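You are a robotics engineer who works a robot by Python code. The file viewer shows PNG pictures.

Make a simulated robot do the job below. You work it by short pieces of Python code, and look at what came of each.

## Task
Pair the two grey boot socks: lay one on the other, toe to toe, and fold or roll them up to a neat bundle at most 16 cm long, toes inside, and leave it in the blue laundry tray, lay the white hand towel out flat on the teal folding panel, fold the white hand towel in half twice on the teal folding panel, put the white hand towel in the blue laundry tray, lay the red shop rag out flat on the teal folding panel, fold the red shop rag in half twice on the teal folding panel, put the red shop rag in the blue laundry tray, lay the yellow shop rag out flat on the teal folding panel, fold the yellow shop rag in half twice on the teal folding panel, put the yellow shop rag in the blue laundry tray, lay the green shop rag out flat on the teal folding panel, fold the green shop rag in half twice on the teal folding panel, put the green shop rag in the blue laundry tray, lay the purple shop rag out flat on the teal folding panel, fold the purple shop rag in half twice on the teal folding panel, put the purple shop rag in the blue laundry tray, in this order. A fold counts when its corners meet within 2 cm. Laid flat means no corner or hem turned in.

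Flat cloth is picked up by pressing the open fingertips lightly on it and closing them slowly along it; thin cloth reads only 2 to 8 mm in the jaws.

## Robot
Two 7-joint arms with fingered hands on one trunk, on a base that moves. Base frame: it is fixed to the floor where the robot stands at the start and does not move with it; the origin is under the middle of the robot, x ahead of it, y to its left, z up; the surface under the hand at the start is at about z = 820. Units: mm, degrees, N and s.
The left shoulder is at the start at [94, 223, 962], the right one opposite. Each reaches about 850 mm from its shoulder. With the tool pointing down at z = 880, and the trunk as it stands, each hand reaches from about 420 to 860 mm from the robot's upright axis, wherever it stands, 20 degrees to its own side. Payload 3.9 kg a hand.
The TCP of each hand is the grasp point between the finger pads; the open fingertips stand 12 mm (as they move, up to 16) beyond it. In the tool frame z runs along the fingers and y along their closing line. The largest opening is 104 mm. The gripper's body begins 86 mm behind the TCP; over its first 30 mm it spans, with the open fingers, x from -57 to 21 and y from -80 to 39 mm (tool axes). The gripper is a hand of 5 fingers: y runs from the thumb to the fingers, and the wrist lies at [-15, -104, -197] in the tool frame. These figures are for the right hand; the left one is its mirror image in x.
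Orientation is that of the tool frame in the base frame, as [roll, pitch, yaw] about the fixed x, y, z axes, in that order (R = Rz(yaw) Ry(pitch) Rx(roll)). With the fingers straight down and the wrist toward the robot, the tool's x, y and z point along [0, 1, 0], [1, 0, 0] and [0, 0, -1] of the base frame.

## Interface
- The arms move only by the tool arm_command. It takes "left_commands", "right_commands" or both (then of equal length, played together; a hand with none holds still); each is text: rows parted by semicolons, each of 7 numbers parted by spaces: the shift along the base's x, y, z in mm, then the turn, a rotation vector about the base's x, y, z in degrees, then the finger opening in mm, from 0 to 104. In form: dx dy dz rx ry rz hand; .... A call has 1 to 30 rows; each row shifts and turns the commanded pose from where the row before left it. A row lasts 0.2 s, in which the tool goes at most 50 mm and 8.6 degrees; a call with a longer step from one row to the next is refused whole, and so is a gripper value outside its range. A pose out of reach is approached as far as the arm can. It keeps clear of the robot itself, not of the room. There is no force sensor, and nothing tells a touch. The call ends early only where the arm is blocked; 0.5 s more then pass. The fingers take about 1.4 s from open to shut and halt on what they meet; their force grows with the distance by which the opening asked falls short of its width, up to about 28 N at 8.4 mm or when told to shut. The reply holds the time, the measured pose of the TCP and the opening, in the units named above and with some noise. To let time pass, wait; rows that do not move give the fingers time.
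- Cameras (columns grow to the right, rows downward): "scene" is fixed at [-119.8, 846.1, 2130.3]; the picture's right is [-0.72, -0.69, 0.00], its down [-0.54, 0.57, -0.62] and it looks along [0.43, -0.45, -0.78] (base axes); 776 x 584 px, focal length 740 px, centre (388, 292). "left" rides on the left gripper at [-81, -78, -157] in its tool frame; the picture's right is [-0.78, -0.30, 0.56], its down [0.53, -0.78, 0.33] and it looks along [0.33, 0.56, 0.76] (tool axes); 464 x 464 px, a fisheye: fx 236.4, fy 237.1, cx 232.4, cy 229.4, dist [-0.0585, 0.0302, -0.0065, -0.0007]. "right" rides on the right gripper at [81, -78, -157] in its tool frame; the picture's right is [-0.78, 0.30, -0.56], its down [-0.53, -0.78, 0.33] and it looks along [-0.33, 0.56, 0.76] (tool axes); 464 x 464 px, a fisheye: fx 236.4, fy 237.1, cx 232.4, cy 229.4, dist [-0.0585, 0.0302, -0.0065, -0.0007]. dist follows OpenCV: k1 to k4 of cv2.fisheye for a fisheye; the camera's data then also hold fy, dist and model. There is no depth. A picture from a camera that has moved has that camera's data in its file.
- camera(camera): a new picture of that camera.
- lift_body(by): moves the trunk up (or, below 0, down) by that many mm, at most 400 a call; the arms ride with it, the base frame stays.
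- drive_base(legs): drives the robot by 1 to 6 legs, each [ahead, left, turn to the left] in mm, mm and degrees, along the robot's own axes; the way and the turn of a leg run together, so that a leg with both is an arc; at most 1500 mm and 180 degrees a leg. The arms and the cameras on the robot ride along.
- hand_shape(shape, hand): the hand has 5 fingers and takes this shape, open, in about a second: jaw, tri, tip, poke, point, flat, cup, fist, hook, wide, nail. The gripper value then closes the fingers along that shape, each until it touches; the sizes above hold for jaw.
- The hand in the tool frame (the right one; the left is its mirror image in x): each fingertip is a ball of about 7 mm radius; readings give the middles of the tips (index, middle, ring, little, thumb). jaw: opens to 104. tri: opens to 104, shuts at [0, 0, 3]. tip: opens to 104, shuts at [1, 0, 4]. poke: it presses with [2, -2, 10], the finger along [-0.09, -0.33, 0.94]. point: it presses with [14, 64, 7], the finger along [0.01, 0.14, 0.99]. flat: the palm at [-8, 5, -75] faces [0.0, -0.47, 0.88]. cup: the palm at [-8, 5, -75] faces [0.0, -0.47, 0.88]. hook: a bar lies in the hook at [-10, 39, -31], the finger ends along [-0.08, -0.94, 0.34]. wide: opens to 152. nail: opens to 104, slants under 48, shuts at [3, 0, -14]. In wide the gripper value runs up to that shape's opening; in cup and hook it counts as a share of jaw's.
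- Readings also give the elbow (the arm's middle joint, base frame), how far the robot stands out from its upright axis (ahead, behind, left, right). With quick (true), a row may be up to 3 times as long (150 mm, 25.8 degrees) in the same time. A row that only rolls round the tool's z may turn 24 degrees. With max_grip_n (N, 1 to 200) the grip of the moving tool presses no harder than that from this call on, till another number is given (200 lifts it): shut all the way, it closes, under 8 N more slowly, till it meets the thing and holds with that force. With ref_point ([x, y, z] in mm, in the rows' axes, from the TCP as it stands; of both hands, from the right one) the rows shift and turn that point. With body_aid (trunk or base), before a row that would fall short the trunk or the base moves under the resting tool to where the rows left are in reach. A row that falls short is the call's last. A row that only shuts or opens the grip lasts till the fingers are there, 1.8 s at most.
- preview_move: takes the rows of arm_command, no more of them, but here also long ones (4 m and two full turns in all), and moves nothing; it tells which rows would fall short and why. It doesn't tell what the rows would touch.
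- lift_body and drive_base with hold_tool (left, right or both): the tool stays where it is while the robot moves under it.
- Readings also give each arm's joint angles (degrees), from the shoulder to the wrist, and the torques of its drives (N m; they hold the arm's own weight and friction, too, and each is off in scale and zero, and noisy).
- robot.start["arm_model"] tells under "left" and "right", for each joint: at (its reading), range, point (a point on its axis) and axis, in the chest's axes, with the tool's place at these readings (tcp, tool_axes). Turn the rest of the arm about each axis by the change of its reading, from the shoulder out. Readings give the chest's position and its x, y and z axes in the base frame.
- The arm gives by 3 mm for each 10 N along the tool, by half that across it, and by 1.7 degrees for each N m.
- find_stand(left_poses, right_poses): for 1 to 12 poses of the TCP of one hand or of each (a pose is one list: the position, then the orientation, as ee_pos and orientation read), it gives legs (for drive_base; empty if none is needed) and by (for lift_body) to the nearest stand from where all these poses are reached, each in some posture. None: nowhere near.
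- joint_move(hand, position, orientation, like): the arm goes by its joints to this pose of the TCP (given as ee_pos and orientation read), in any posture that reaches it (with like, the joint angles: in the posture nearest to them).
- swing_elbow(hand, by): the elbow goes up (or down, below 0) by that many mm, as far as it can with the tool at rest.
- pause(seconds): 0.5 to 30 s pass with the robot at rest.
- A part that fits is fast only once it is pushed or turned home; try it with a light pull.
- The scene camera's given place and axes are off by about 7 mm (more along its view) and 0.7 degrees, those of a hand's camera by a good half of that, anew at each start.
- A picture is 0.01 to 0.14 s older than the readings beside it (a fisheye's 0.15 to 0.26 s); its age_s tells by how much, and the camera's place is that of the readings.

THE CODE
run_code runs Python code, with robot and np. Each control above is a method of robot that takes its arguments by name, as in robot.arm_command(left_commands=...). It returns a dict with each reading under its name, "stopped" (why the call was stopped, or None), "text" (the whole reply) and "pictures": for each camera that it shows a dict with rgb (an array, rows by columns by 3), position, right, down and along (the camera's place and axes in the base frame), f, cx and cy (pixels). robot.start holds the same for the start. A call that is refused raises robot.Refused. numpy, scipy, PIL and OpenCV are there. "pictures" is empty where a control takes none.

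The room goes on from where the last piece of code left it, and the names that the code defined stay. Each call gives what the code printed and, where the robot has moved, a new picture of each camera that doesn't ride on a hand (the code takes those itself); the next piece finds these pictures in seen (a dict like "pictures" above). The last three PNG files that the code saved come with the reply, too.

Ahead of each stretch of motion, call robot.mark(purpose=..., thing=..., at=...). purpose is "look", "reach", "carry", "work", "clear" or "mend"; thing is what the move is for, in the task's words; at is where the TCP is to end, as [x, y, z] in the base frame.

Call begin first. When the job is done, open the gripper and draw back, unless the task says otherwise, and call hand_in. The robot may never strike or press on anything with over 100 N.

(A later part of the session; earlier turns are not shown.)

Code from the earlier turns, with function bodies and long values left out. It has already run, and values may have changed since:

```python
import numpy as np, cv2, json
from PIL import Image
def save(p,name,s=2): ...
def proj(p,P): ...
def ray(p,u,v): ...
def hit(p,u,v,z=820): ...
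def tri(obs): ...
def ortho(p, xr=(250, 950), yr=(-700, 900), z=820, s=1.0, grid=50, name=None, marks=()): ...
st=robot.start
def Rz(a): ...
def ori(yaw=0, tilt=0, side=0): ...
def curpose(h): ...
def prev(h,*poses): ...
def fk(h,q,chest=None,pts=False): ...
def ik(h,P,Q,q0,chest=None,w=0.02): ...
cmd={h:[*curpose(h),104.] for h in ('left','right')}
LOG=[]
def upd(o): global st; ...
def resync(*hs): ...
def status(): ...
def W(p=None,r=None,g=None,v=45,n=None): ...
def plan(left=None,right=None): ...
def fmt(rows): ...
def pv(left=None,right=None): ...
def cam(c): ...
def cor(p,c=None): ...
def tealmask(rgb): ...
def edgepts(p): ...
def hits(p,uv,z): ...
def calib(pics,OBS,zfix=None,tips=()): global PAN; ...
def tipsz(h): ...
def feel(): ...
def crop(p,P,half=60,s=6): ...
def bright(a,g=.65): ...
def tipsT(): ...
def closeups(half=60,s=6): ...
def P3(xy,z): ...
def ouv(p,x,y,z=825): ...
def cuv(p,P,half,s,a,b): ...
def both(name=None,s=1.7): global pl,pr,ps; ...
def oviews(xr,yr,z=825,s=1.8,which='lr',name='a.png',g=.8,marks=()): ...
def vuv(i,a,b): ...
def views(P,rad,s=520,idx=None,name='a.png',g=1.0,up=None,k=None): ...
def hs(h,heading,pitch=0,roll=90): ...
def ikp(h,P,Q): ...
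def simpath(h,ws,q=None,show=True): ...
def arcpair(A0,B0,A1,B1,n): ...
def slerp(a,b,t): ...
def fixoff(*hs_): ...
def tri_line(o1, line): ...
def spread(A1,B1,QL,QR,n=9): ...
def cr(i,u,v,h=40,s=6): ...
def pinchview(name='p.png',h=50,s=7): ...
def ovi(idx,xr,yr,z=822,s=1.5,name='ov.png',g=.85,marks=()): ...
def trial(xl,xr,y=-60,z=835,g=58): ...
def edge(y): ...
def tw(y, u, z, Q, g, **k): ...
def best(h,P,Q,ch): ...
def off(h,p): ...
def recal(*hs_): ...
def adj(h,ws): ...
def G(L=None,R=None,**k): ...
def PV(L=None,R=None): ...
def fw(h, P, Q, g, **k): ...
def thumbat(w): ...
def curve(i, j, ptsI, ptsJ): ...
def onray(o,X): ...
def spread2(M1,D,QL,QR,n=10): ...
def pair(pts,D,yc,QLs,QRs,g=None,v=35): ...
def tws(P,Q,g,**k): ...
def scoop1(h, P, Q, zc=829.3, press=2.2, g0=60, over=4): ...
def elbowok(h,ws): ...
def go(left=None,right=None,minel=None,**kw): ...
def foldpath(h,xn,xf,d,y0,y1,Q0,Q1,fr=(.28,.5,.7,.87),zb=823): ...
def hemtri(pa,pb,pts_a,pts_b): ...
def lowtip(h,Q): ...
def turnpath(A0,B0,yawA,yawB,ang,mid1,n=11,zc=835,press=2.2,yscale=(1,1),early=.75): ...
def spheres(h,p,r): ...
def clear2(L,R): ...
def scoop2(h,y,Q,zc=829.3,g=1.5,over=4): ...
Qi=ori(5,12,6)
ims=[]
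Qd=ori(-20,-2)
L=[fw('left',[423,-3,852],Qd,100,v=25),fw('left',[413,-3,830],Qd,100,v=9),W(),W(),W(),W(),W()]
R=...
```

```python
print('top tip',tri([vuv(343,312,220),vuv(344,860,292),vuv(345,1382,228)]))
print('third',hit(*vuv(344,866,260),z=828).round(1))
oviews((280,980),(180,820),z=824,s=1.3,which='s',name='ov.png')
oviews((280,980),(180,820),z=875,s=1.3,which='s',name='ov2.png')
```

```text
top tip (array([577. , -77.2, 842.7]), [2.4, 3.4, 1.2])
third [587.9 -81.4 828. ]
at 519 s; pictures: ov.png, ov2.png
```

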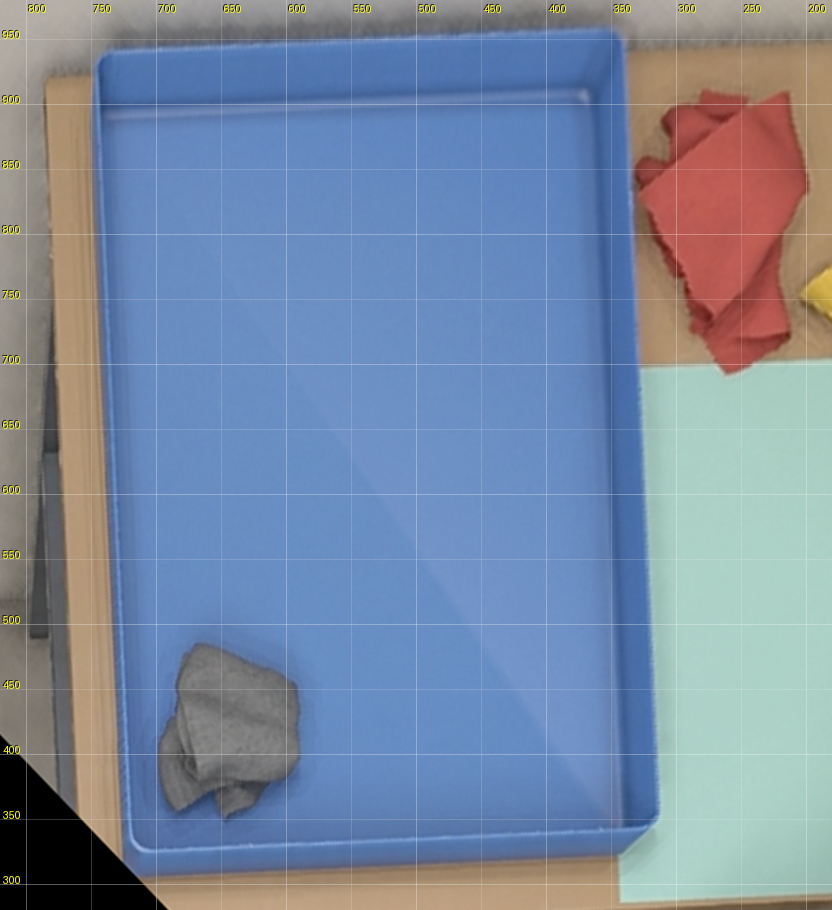

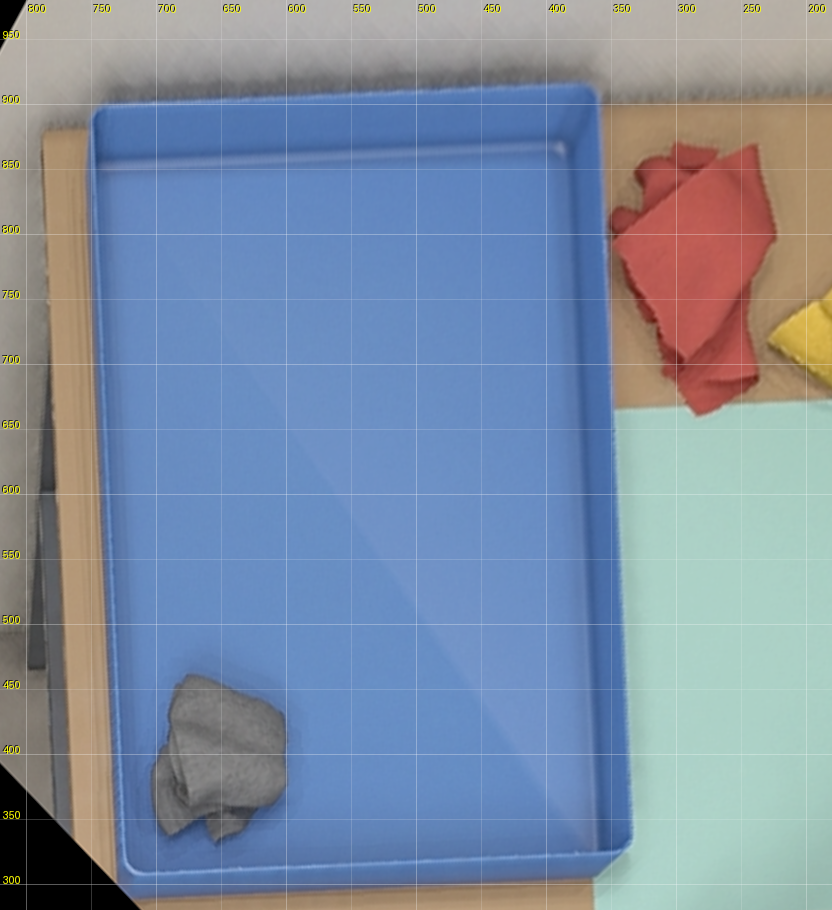

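```python
recal('right')
robot.mark(purpose='work',thing='white hand towel',at=[608,-74,840])
R=[tws([570,-73,862],Qi,50),tws([574,-74,842],Qi,50,v=12),tws([580,-78,828],Qi,50,v=7),tws([583,-80,827],Qi,50),W(n=2)]
G(None,R,quiet=True);feel();print(tipsz('right')[4])
robot.mark(purpose='clear',thing='white hand towel',at=[520,-190,890])
R=[tws([584,-81,860],Qi,50,v=18),W([560,-175,885],ori(30,15),50)]
G(None,R)
both('b.png');views([585,-72,833],35,520,name='v.png',up=[.3,0,1],g=1.2)
```

```text
left cmdz 837.0 z 838.7 tips [825.8 825.3 828.8 847.6 831.7] gap 94.7 tq [12.93, -1.62, 4.38, 4.53, -0.35, 0.56, -0.02]
right cmdz 834.7 z 841.0 tips [836.9 836.1 837.2 847.2 824.6] gap 50.6 tq [13.99, 1.58, 3.84, 1.18, -0.57, 0.24, -0.31]
[580.84211327 -77.56934824 831.64403219]
t=523.0 rows 5
left [358.1  12.8 838.4] err [-0.6 -1.3  1.4] ang 0.1 gap 94.2 elbow [133.0, 298.0, 916.0] q [46, 17, -52, 107, 24, -89, 38]
right [ 561.1 -173.3  883.1] err [1.1 1.7 0.8] ang 0.3 gap 49.9 elbow [165.0, -400.0, 1034.0] q [68, 35, -62, 72, 66, -42, 1]
at 523 s; pictures: scene, b.png, v.png
```

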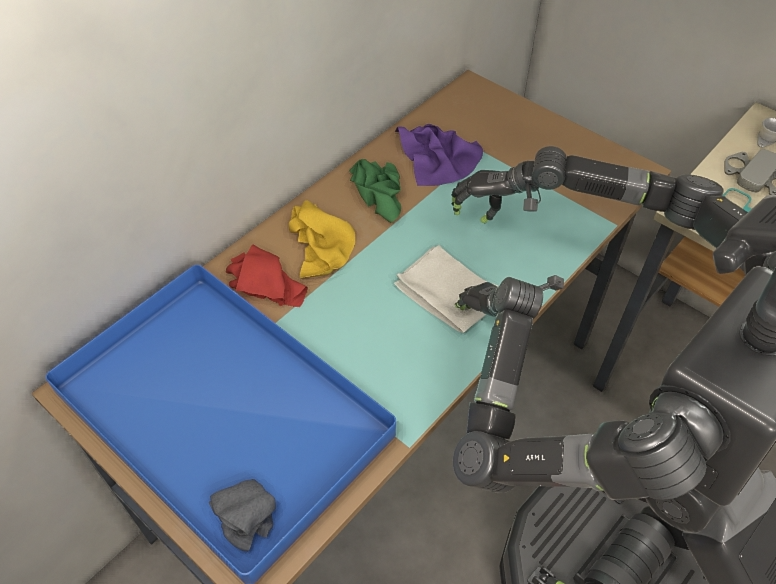

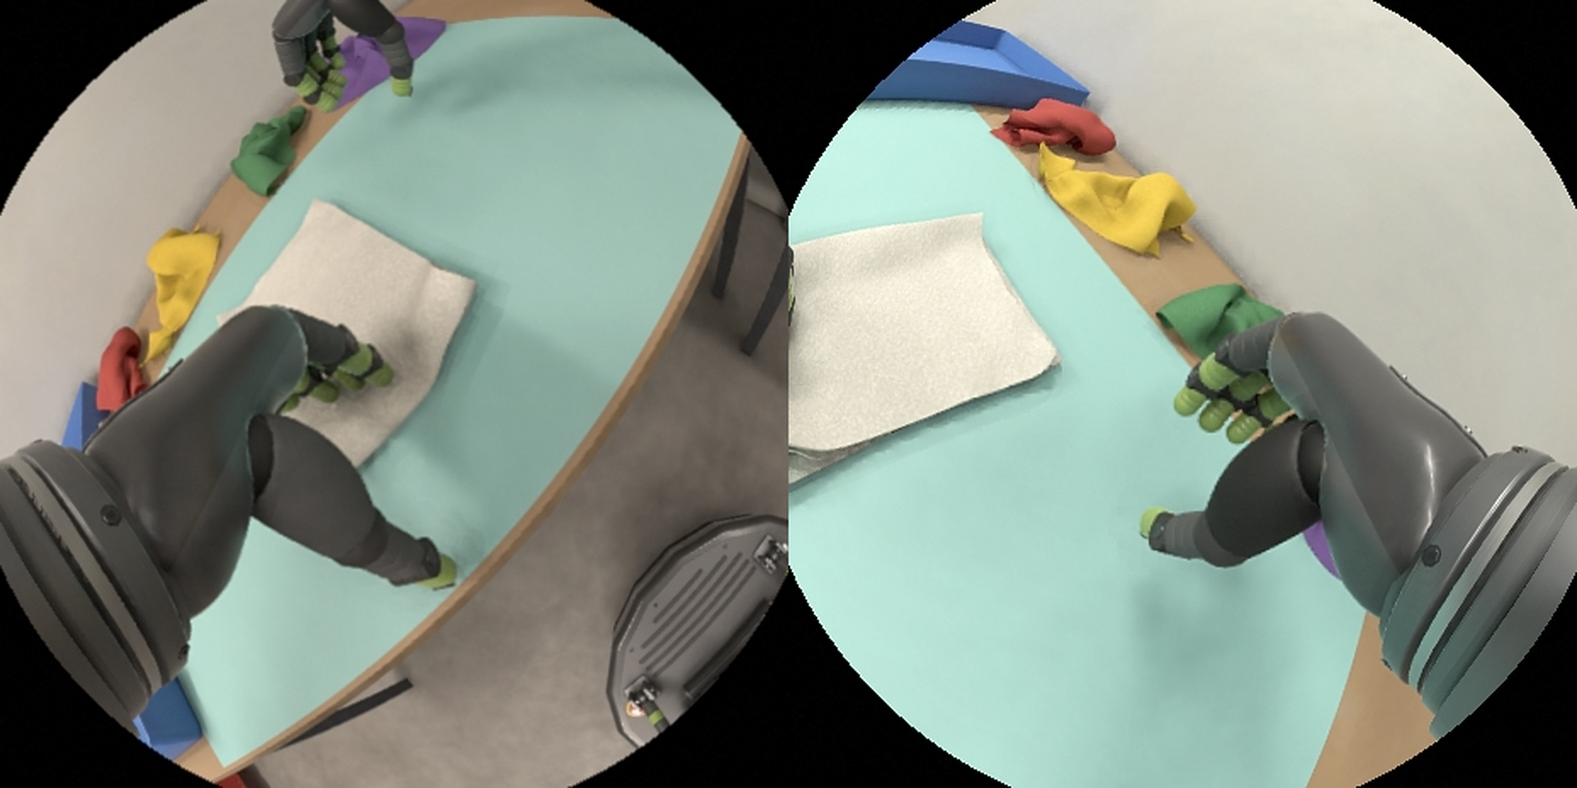

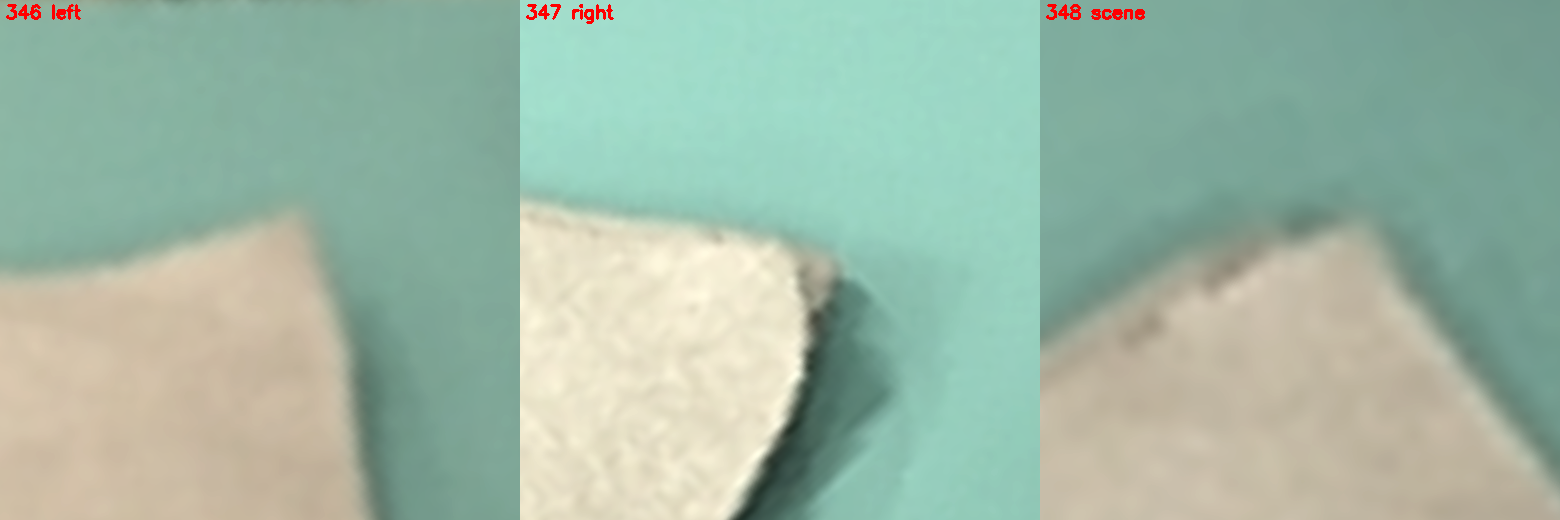

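```python
robot.mark(purpose='work',thing='white hand towel',at=[564,-68,833])
Qz=ori(-45,0.4);T=np.array([551.3,-54.7,0])
R=[W([560,-110,880],ori(-10,5),30),tws(T+[-7,3,858],Qz,22)]
print(clear2([W(),W()],R),PV(None,R))
G(None,R,quiet=True);recal('right')
R=[tws(T+[-6,3,845],Qz,22,v=13),tws(T+[0,0,833],Qz,22,v=7),tws(T+[0,0,829.6],Qz,22),W(n=1)]
G(None,R,quiet=True);feel();print(tipsz('right').round(1))
G(None,[tws(T+[0,0,829.6],Qz,11,n=4),W(n=1)],quiet=True);print(tipsz('right').round(1))
both();views([572,-68,833],40,520,name='v.png',up=[.3,0,1],g=1.2)
```

```text
right maxerr 0 min elbow z 1026 min wrist z 1050 q [76, -6, -64, 37, 21, -87, 83] elbow [223.0, -173.0, 1057.0] wrist [472.0, -0.0, 1055.0]
(82, 8) every row is in reach
left cmdz 837.0 z 837.6 tips [823.5 824.6 827.7 846.5 830.6] gap 94.1 tq [13.48, -1.34, 4.44, 4.41, -0.48, 0.71, 0.05]
right cmdz 830.3 z 836.3 tips [824.7 825.2 829.1 840.8 826.2] gap 21.9 tq [15.62, 0.52, 3.34, 1.17, -0.58, 0.01, -0.08]
[[ 580.7  -74.6  831.7]
 [ 568.7  -86.7  832.2]
 [ 557.5  -99.1  836.1]
 [ 547.3 -111.8  847.8]
 [ 549.6  -53.3  833.2]]
[[ 572.7  -67.3  832.1]
 [ 562.7  -80.3  832.8]
 [ 547.7  -90.1  834.8]
 [ 539.2 -102.   847.6]
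 [ 559.2  -60.8  834.7]]
at 529 s; pictures: scene, v.png
```

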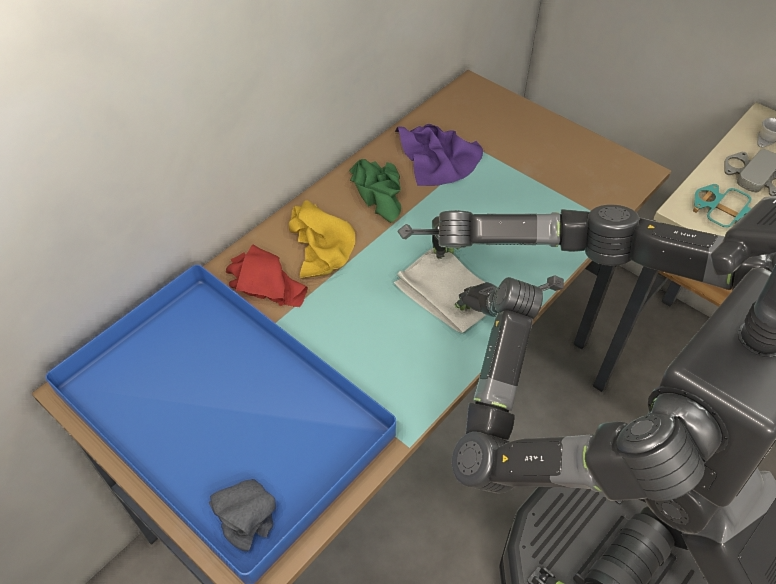

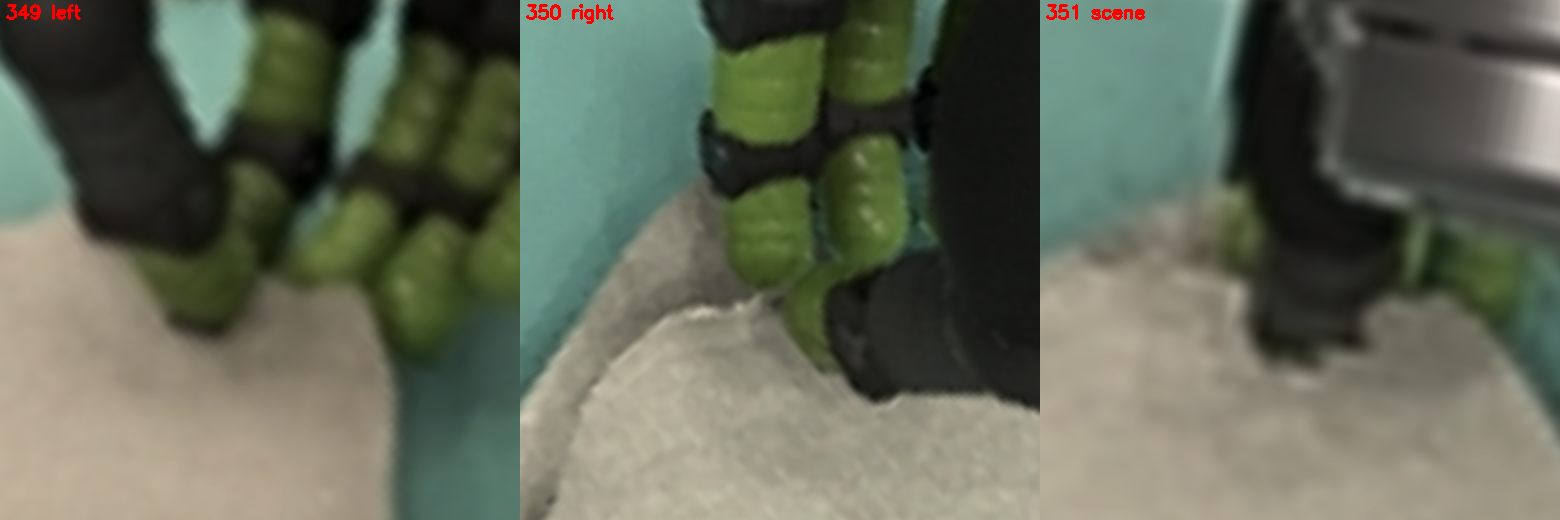

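```python
robot.mark(purpose='clear',thing='white hand towel',at=[560,-150,890])
p=cmd['right'][0]+off('right',cmd['right'][0])
R=[W(p+[2,-2,5],None,24,n=2),W(p+[6,-6,30],None,30,v=15),W([560,-150,890],ori(0,10),40)]
G(None,R)
both('b.png');views([578,-68,833],40,520,name='v.png',up=[.3,0,1],g=1.2);oviews((340,640),(-160,120),z=828,s=2.2,which='rs',name='ov.png')
```

```text
t=531.8 rows 10
left [358.8  12.6 837.4] err [ 0.1 -1.5  0.4] ang 0.2 gap 95.8 elbow [134.0, 301.0, 916.0] q [46, 17, -52, 107, 24, -90, 38]
right [ 561.8 -153.   892. ] err [ 1.8 -3.   4.8] ang 0.1 gap 38.6 elbow [199.0, -372.0, 1086.0] q [82, 30, -84, 76, 41, -57, 59]
at 532 s; pictures: scene, b.png, v.png, ov.png
```

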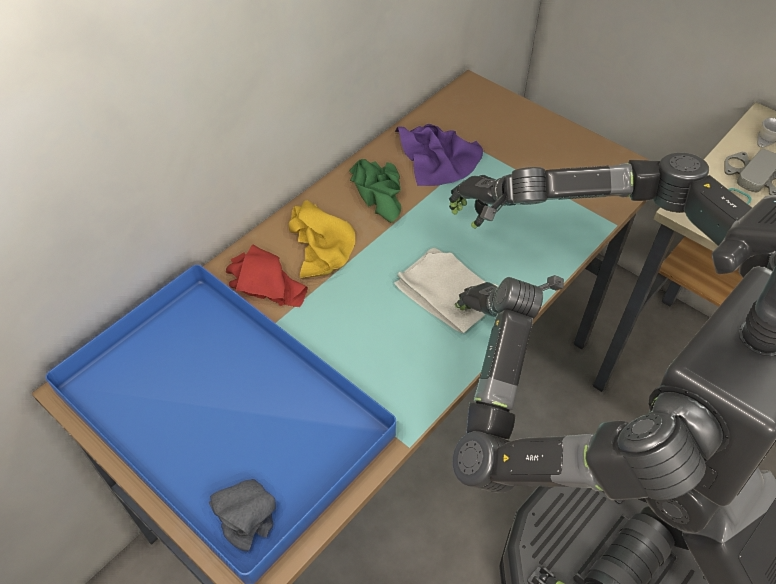

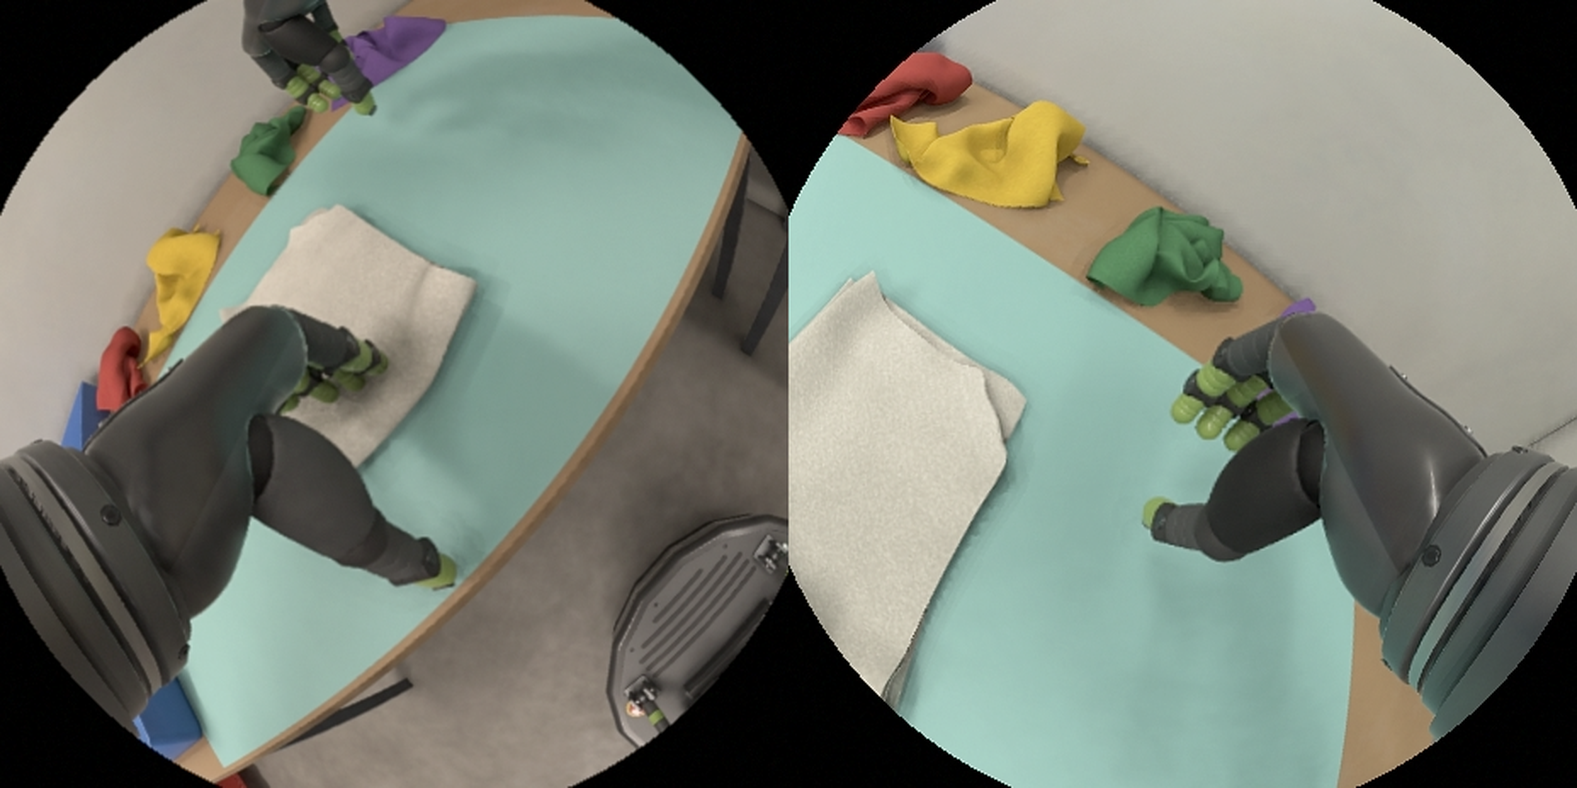

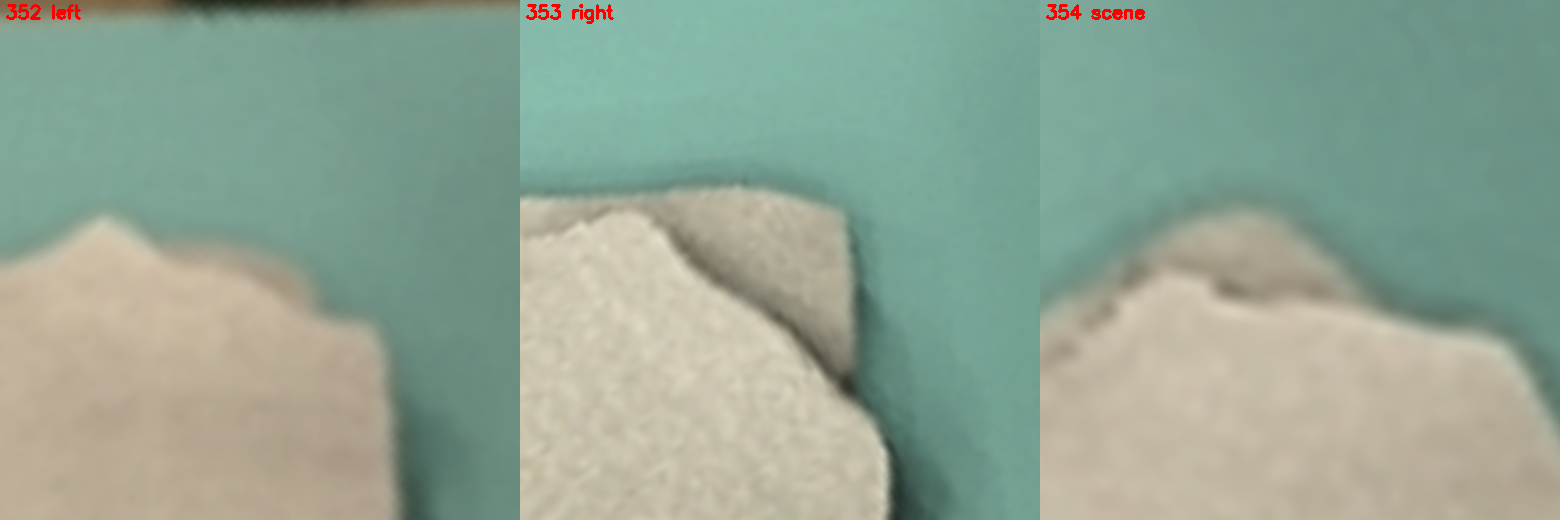

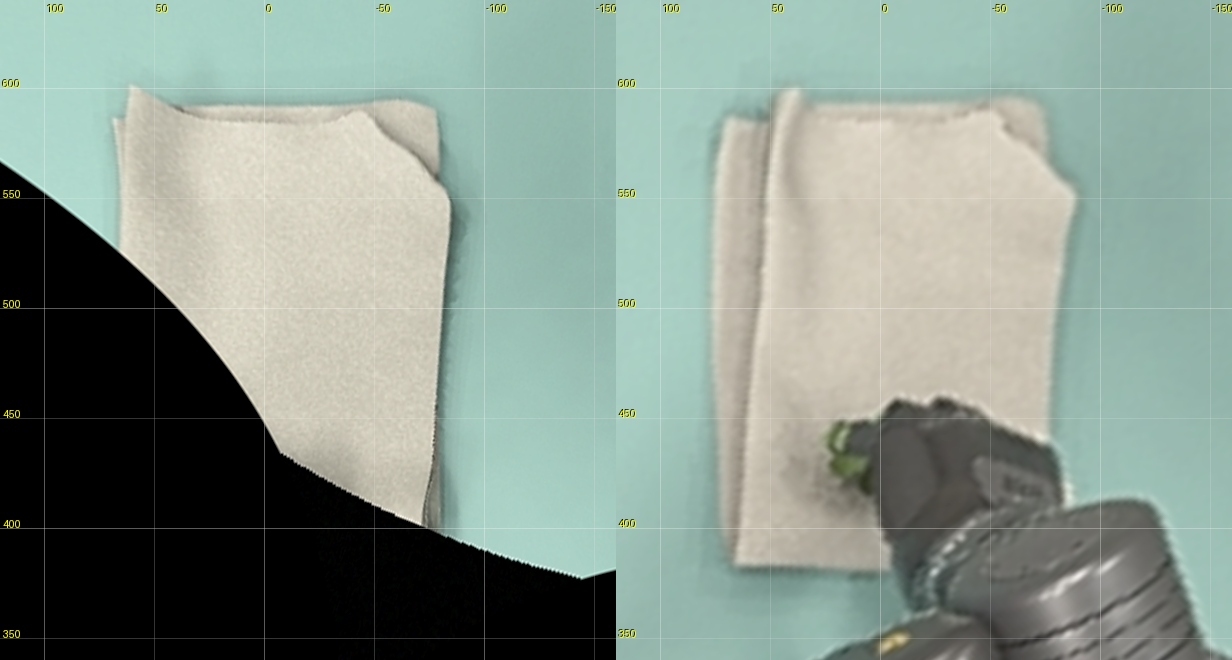

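```python
recal('right')
robot.mark(purpose='mend',thing='white hand towel',at=[530,-125,868])
for yw,tl in ((90,45),(75,45),(65,48)):
    Qh=ori(yw,tl);R=[W([545,-150,885],ori(yw*.55,25),40),tws([528,-135,848],Qh,40)]
    print(yw,tl,clear2([W(),W()],R),PV(None,R))
```

```text
right maxerr 30 min elbow z 1008 min wrist z 945 q [73, 12, -48, 7, 130, -88, -108] elbow [217.0, -277.0, 1040.0] wrist [501.0, -326.0, 945.0]
90 45 (107, 0) right hand would fall short: row 12, 13 (row 12: the arm is stretched; short by 5.0 mm and 6.0 degrees; the last pose is in reach with the trunk moved by -150.0 mm; with body_aid the robot looks for a place from which the rows are in reach)
right maxerr 0 min elbow z 989 min wrist z 930 q [67, 16, -44, 19, 132, -76, -102] elbow [202.0, -300.0, 1013.0] wrist [491.0, -329.0, 930.0]
75 45 (106, 0) every row is in reach
right maxerr 0 min elbow z 965 min wrist z 920 q [55, 24, -40, 44, 132, -58, -94] elbow [158.0, -344.0, 965.0] wrist [457.0, -323.0, 920.0]
65 48 (104, 0) every row is in reach
at 532 s; pictures: scene
```

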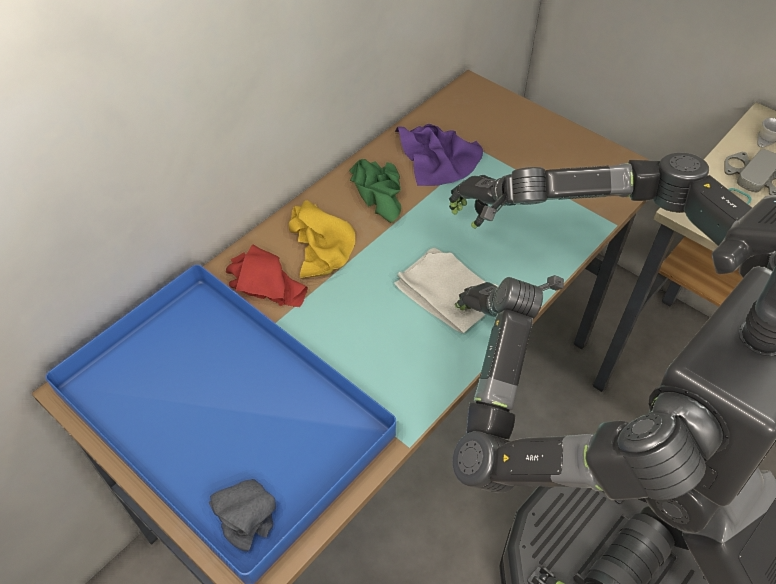

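```python
Qh=ori(85,45)
L=[fw('left',[413,-3,827.5],Qd,100),fw('left',[348,25,827.5],Qd,100,v=9),W(n=1)]
R=[W(),W([505,-130,885],ori(45,25),40),tws([470,-115,846],Qh,40)]
print(clear2(L,R),PV(L,R))
G(L,R);feel();recal('right')
both('b.png');views([480,-52,833],65,780,idx=[-2,-1],name='v.png',up=[0,0,1],g=1.1);oviews((280,580),(-130,150),z=828,s=2.2,which='ls',name='ov.png')
```

```text
left maxerr 0 min elbow z 902 min wrist z 1035 q [39, 24, -52, 122, 23, -94, 42] elbow [99.0, 339.0, 902.0] wrist [207.0, 90.0, 1035.0]
right maxerr 0 min elbow z 979 min wrist z 927 q [60, 24, -49, 41, 135, -76, -97] elbow [171.0, -341.0, 983.0] wrist [468.0, -312.0, 927.0]
(110, 0) every row is in reach
t=535.4 rows 15
left [295.   39.5 836.3] err [ 1.3 -2.6  2.4] ang 0.1 gap 96.6 elbow [99.0, 338.0, 899.0] q [39, 23, -51, 122, 22, -94, 42]
right [471.1 -95.8 864.8] err [-0.4  2.5  3. ] ang 0.5 gap 38.7 elbow [167.0, -347.0, 990.0] q [60, 25, -53, 43, 139, -73, -96]
left cmdz 833.9 z 836.3 tips [825.  823.4 826.6 845.4 829.2] gap 96.6 tq [9.95, 1.06, 3.86, 3.54, -0.46, 0.43, 0.05]
right cmdz 861.8 z 864.8 tips [873.9 873.6 877.9 887.1 836. ] gap 38.7 tq [15.36, 3.55, 5.67, 4.04, 1.23, -0.21, -0.02]
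at 535 s; pictures: scene, b.png, v.png, ov.png
```

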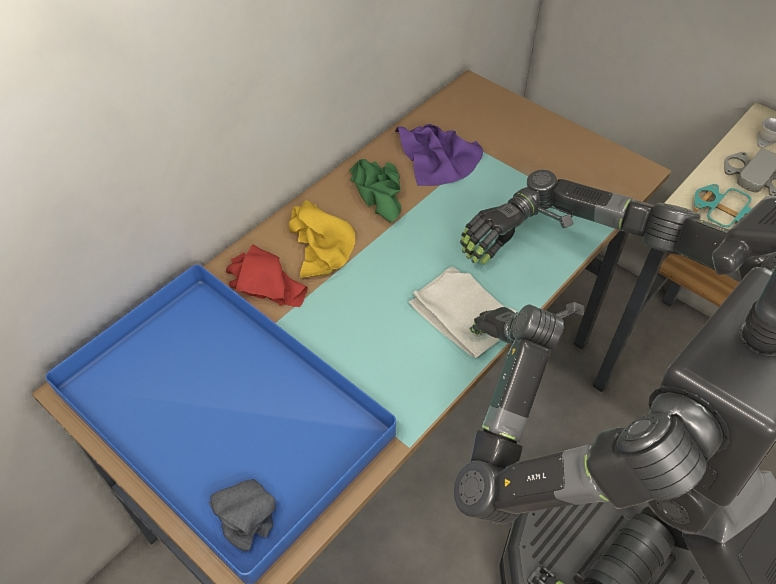

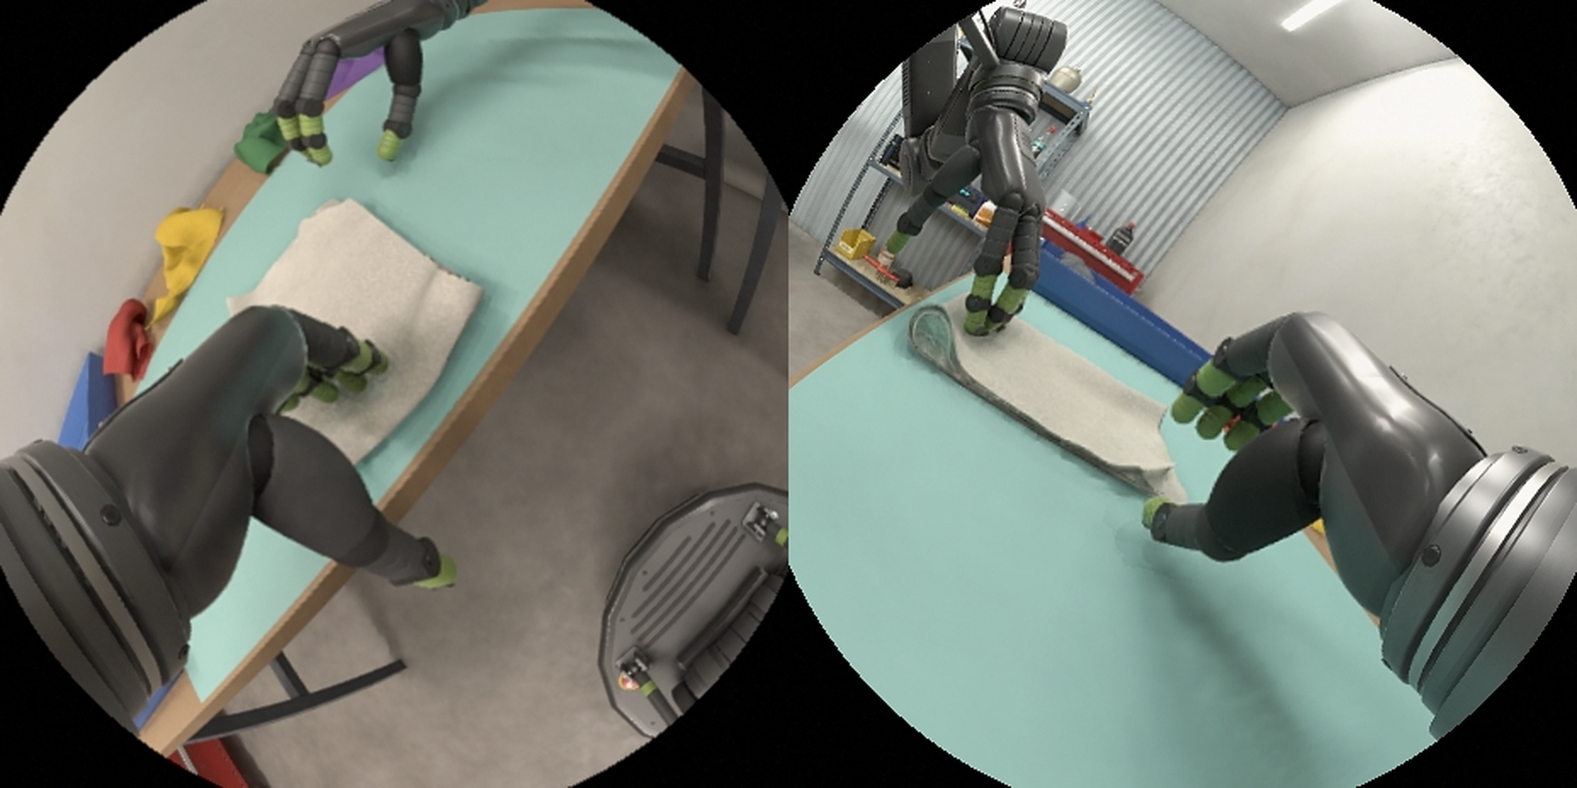

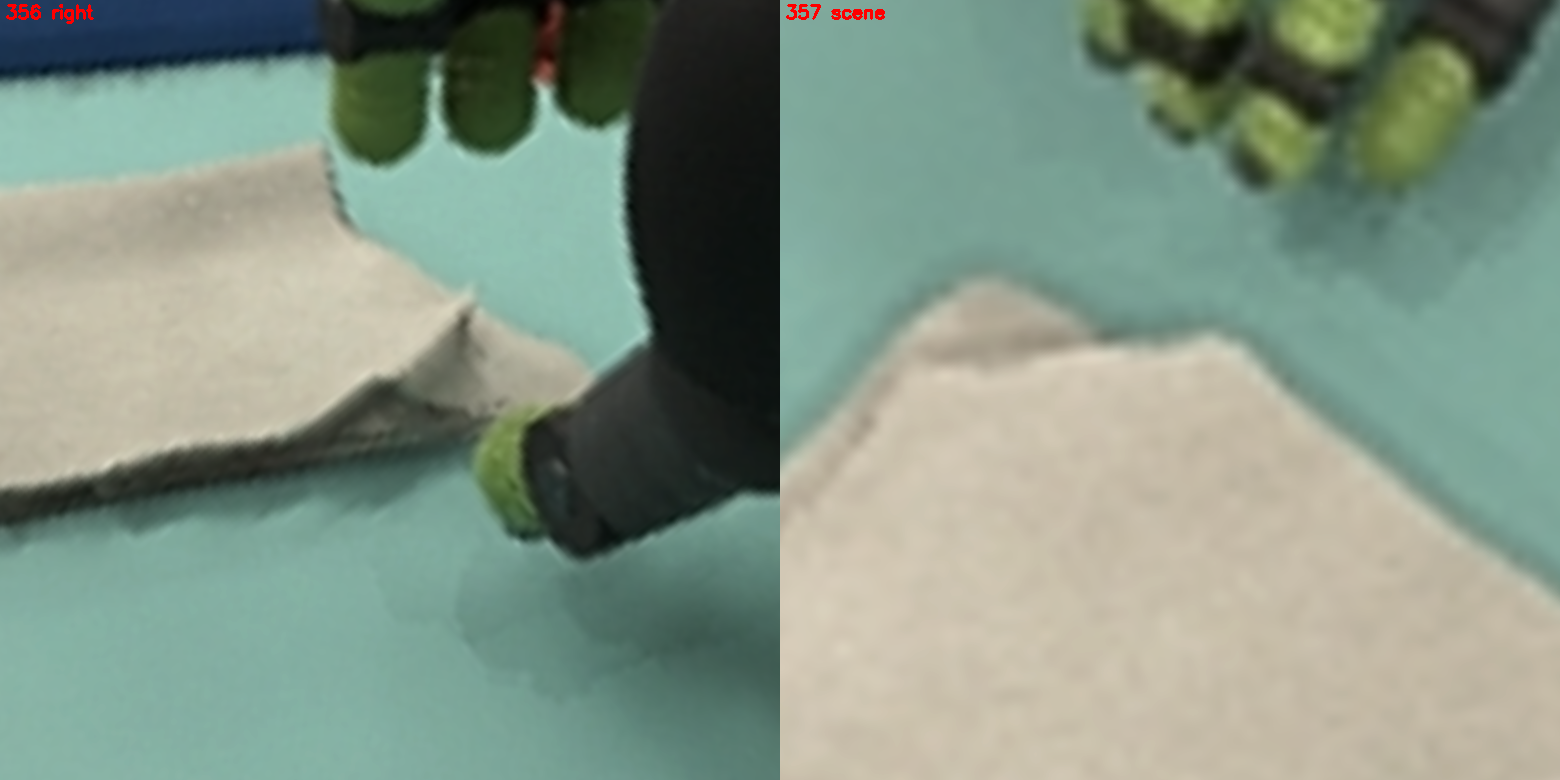

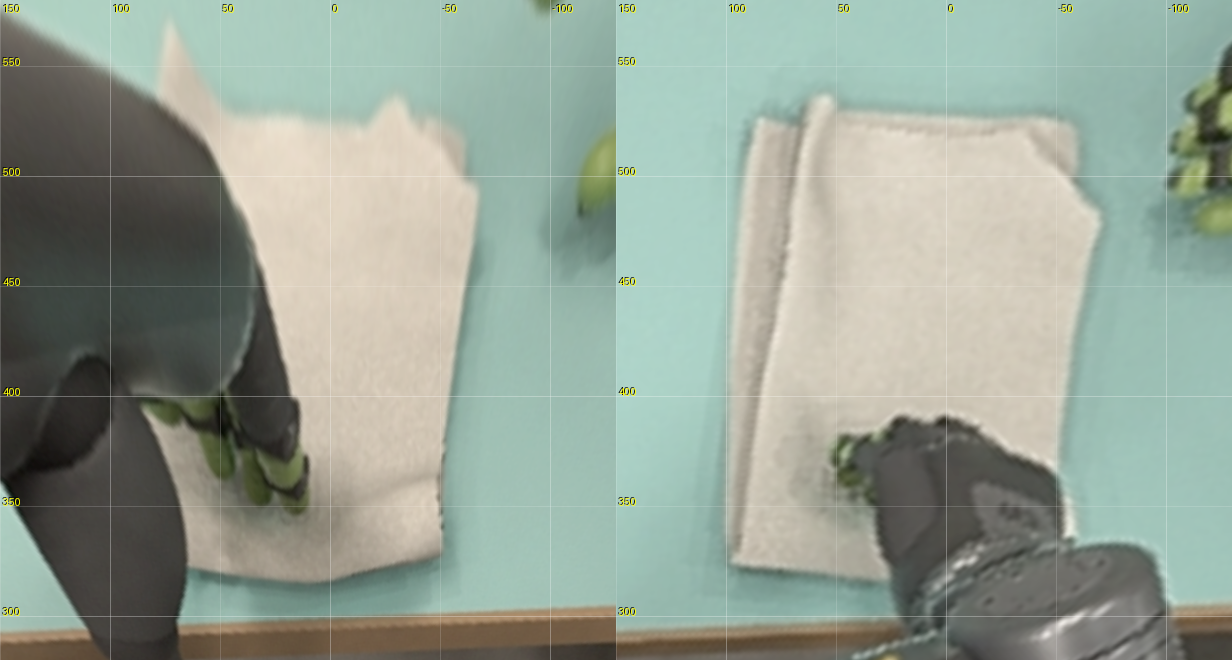

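```python
print('tent apex',tri([vuv(356,385,377),vuv(357,1225,337)]))
print('far peak',tri([vuv(356,470,290),vuv(357,902,368)]))
views([488,-55,832],32,800,idx=[356],name='v.png',up=[0,0,1],g=.6,k=1)
a=np.array(Image.open('v.png')).astype(float);a=np.clip((a-70)*1.7,0,255).astype(np.uint8);Image.fromarray(a).save('v.png')
print(cor(LOG[356])['position'])
```

```text
tent apex (array([474.9, -61.6, 839.8]), [0.7, 0.7])
far peak (array([513.5, -24.7, 839.6]), [2.6, 2.6])
[ 377.46921406 -252.96645113  920.4469435 ]
at 535 s; pictures: v.png
```

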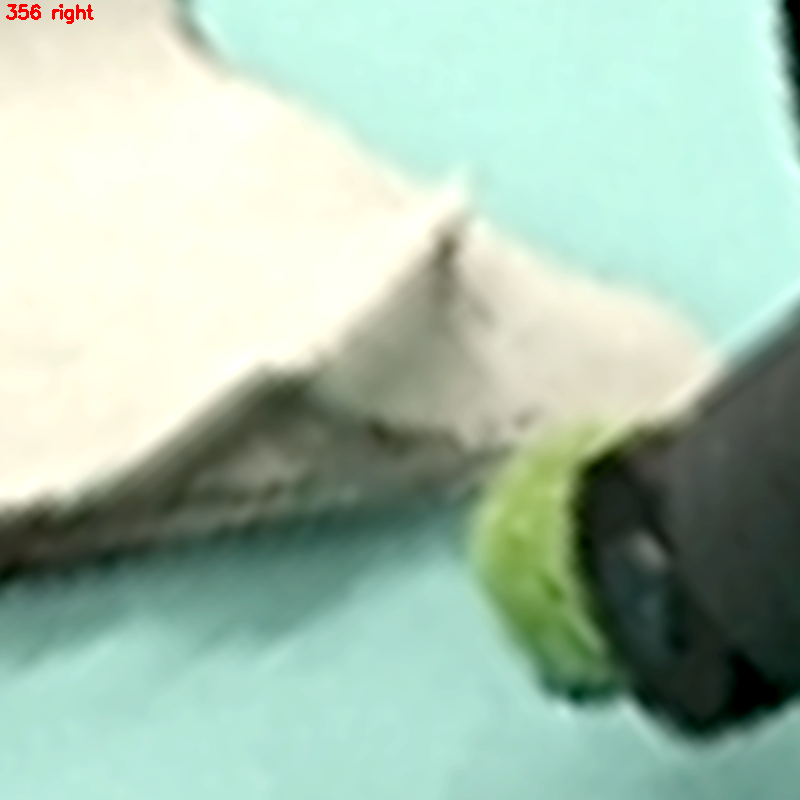

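```python
for a in ((310,385),(380,432),(470,450),(520,422),(490,320),(720,365),(250,470),(340,490)):
    print(a,[hit(*vuv(356,*a),z=z).round(0).tolist() for z in (826,830,835)])
def enh(i,xr,yr,z,s=9,k=420,c=.85):
    a=ortho(cor(LOG[i]),xr,yr,z=z,s=s,grid=0).astype(float).mean(2)
    m=np.percentile(a,85);a=np.clip(128+(a/m-c)*k,0,255).astype(np.uint8);a=cv2.cvtColor(a,cv2.COLOR_GRAY2RGB)
    for x in range(int(np.ceil(xr[0]/10)*10),xr[1],10): cv2.putText(a,str(x),(2,int((xr[1]-x)*s)),0,.45,(255,255,0),1)
    for y in range(int(np.ceil(yr[0]/10)*10),yr[1],10): cv2.putText(a,str(y),(int((yr[1]-y)*s)-12,12),0,.45,(255,255,0),1)
    return a
Image.fromarray(np.hstack([enh(353,(535,605),(-95,-30),830),enh(357,(465,535),(-75,-10),830),enh(356,(465,535),(-75,-10),830)])).save('v.png')
```

```text
(310, 385) [[490.0, -35.0, 826.0], [486.0, -44.0, 830.0], [480.0, -56.0, 835.0]]
(380, 432) [[490.0, -47.0, 826.0], [486.0, -56.0, 830.0], [480.0, -67.0, 835.0]]
(470, 450) [[495.0, -54.0, 826.0], [490.0, -63.0, 830.0], [484.0, -73.0, 835.0]]
(520, 422) [[502.0, -51.0, 826.0], [497.0, -60.0, 830.0], [490.0, -70.0, 835.0]]
(490, 320) [[512.0, -28.0, 826.0], [507.0, -38.0, 830.0], [500.0, -50.0, 835.0]]
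(720, 365) [[524.0, -48.0, 826.0], [518.0, -57.0, 830.0], [510.0, -68.0, 835.0]]
(250, 470) [[477.0, -49.0, 826.0], [473.0, -58.0, 830.0], [468.0, -69.0, 835.0]]
(340, 490) [[482.0, -57.0, 826.0], [477.0, -65.0, 830.0], [472.0, -75.0, 835.0]]
at 535 s; pictures: v.png
```

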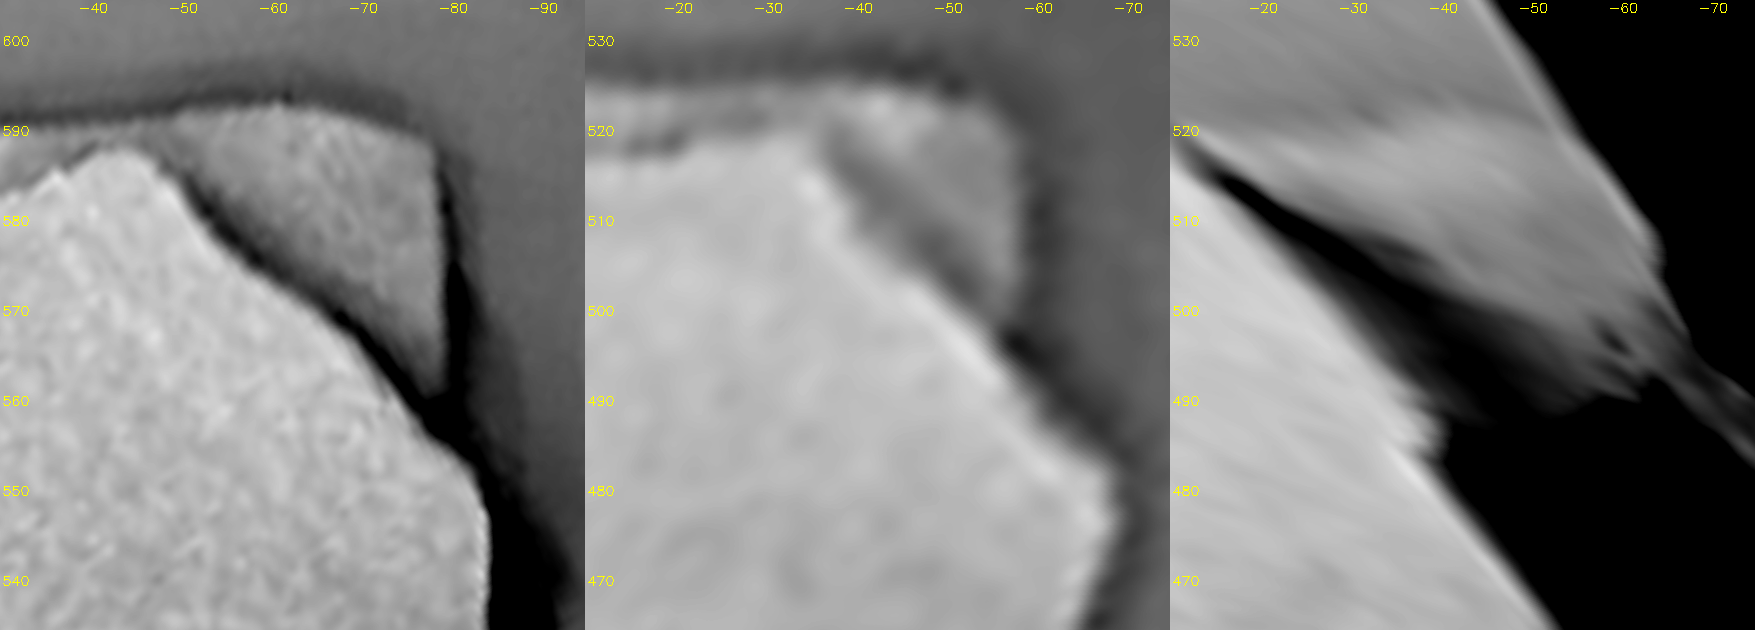

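```python
robot.mark(purpose='mend',thing='white hand towel',at=[515,-60,880])
R=[tws([505,-92,868],ori(80,36),44,v=20)]
print(PV(None,R));G(None,R)
both('b.png');views([503,-48,832],32,780,idx=[-2],name='v.png',up=[0,0,1],g=1.0,k=1)
a=np.array(Image.open('v.png')).astype(float);a=np.clip((a-70)*1.7,0,255).astype(np.uint8);Image.fromarray(a).save('v.png')
```

```text
right maxerr 0 min elbow z 997 min wrist z 946 q [68, 22, -59, 41, 132, -65, -87] elbow [193.0, -329.0, 1018.0] wrist [489.0, -271.0, 983.0]
every row is in reach
t=536.9 rows 3
left [295.2  39.8 836. ] err [ 1.5 -2.3  2.1] ang 0.1 gap 96.7 elbow [99.0, 337.0, 899.0] q [39, 23, -51, 122, 22, -94, 42]
right [507.7 -69.7 888. ] err [-1.   1.1  2.9] ang 0.3 gap 41.9 elbow [193.0, -339.0, 1021.0] q [68, 24, -60, 45, 133, -64, -86]
at 537 s; pictures: scene, b.png, v.png
```

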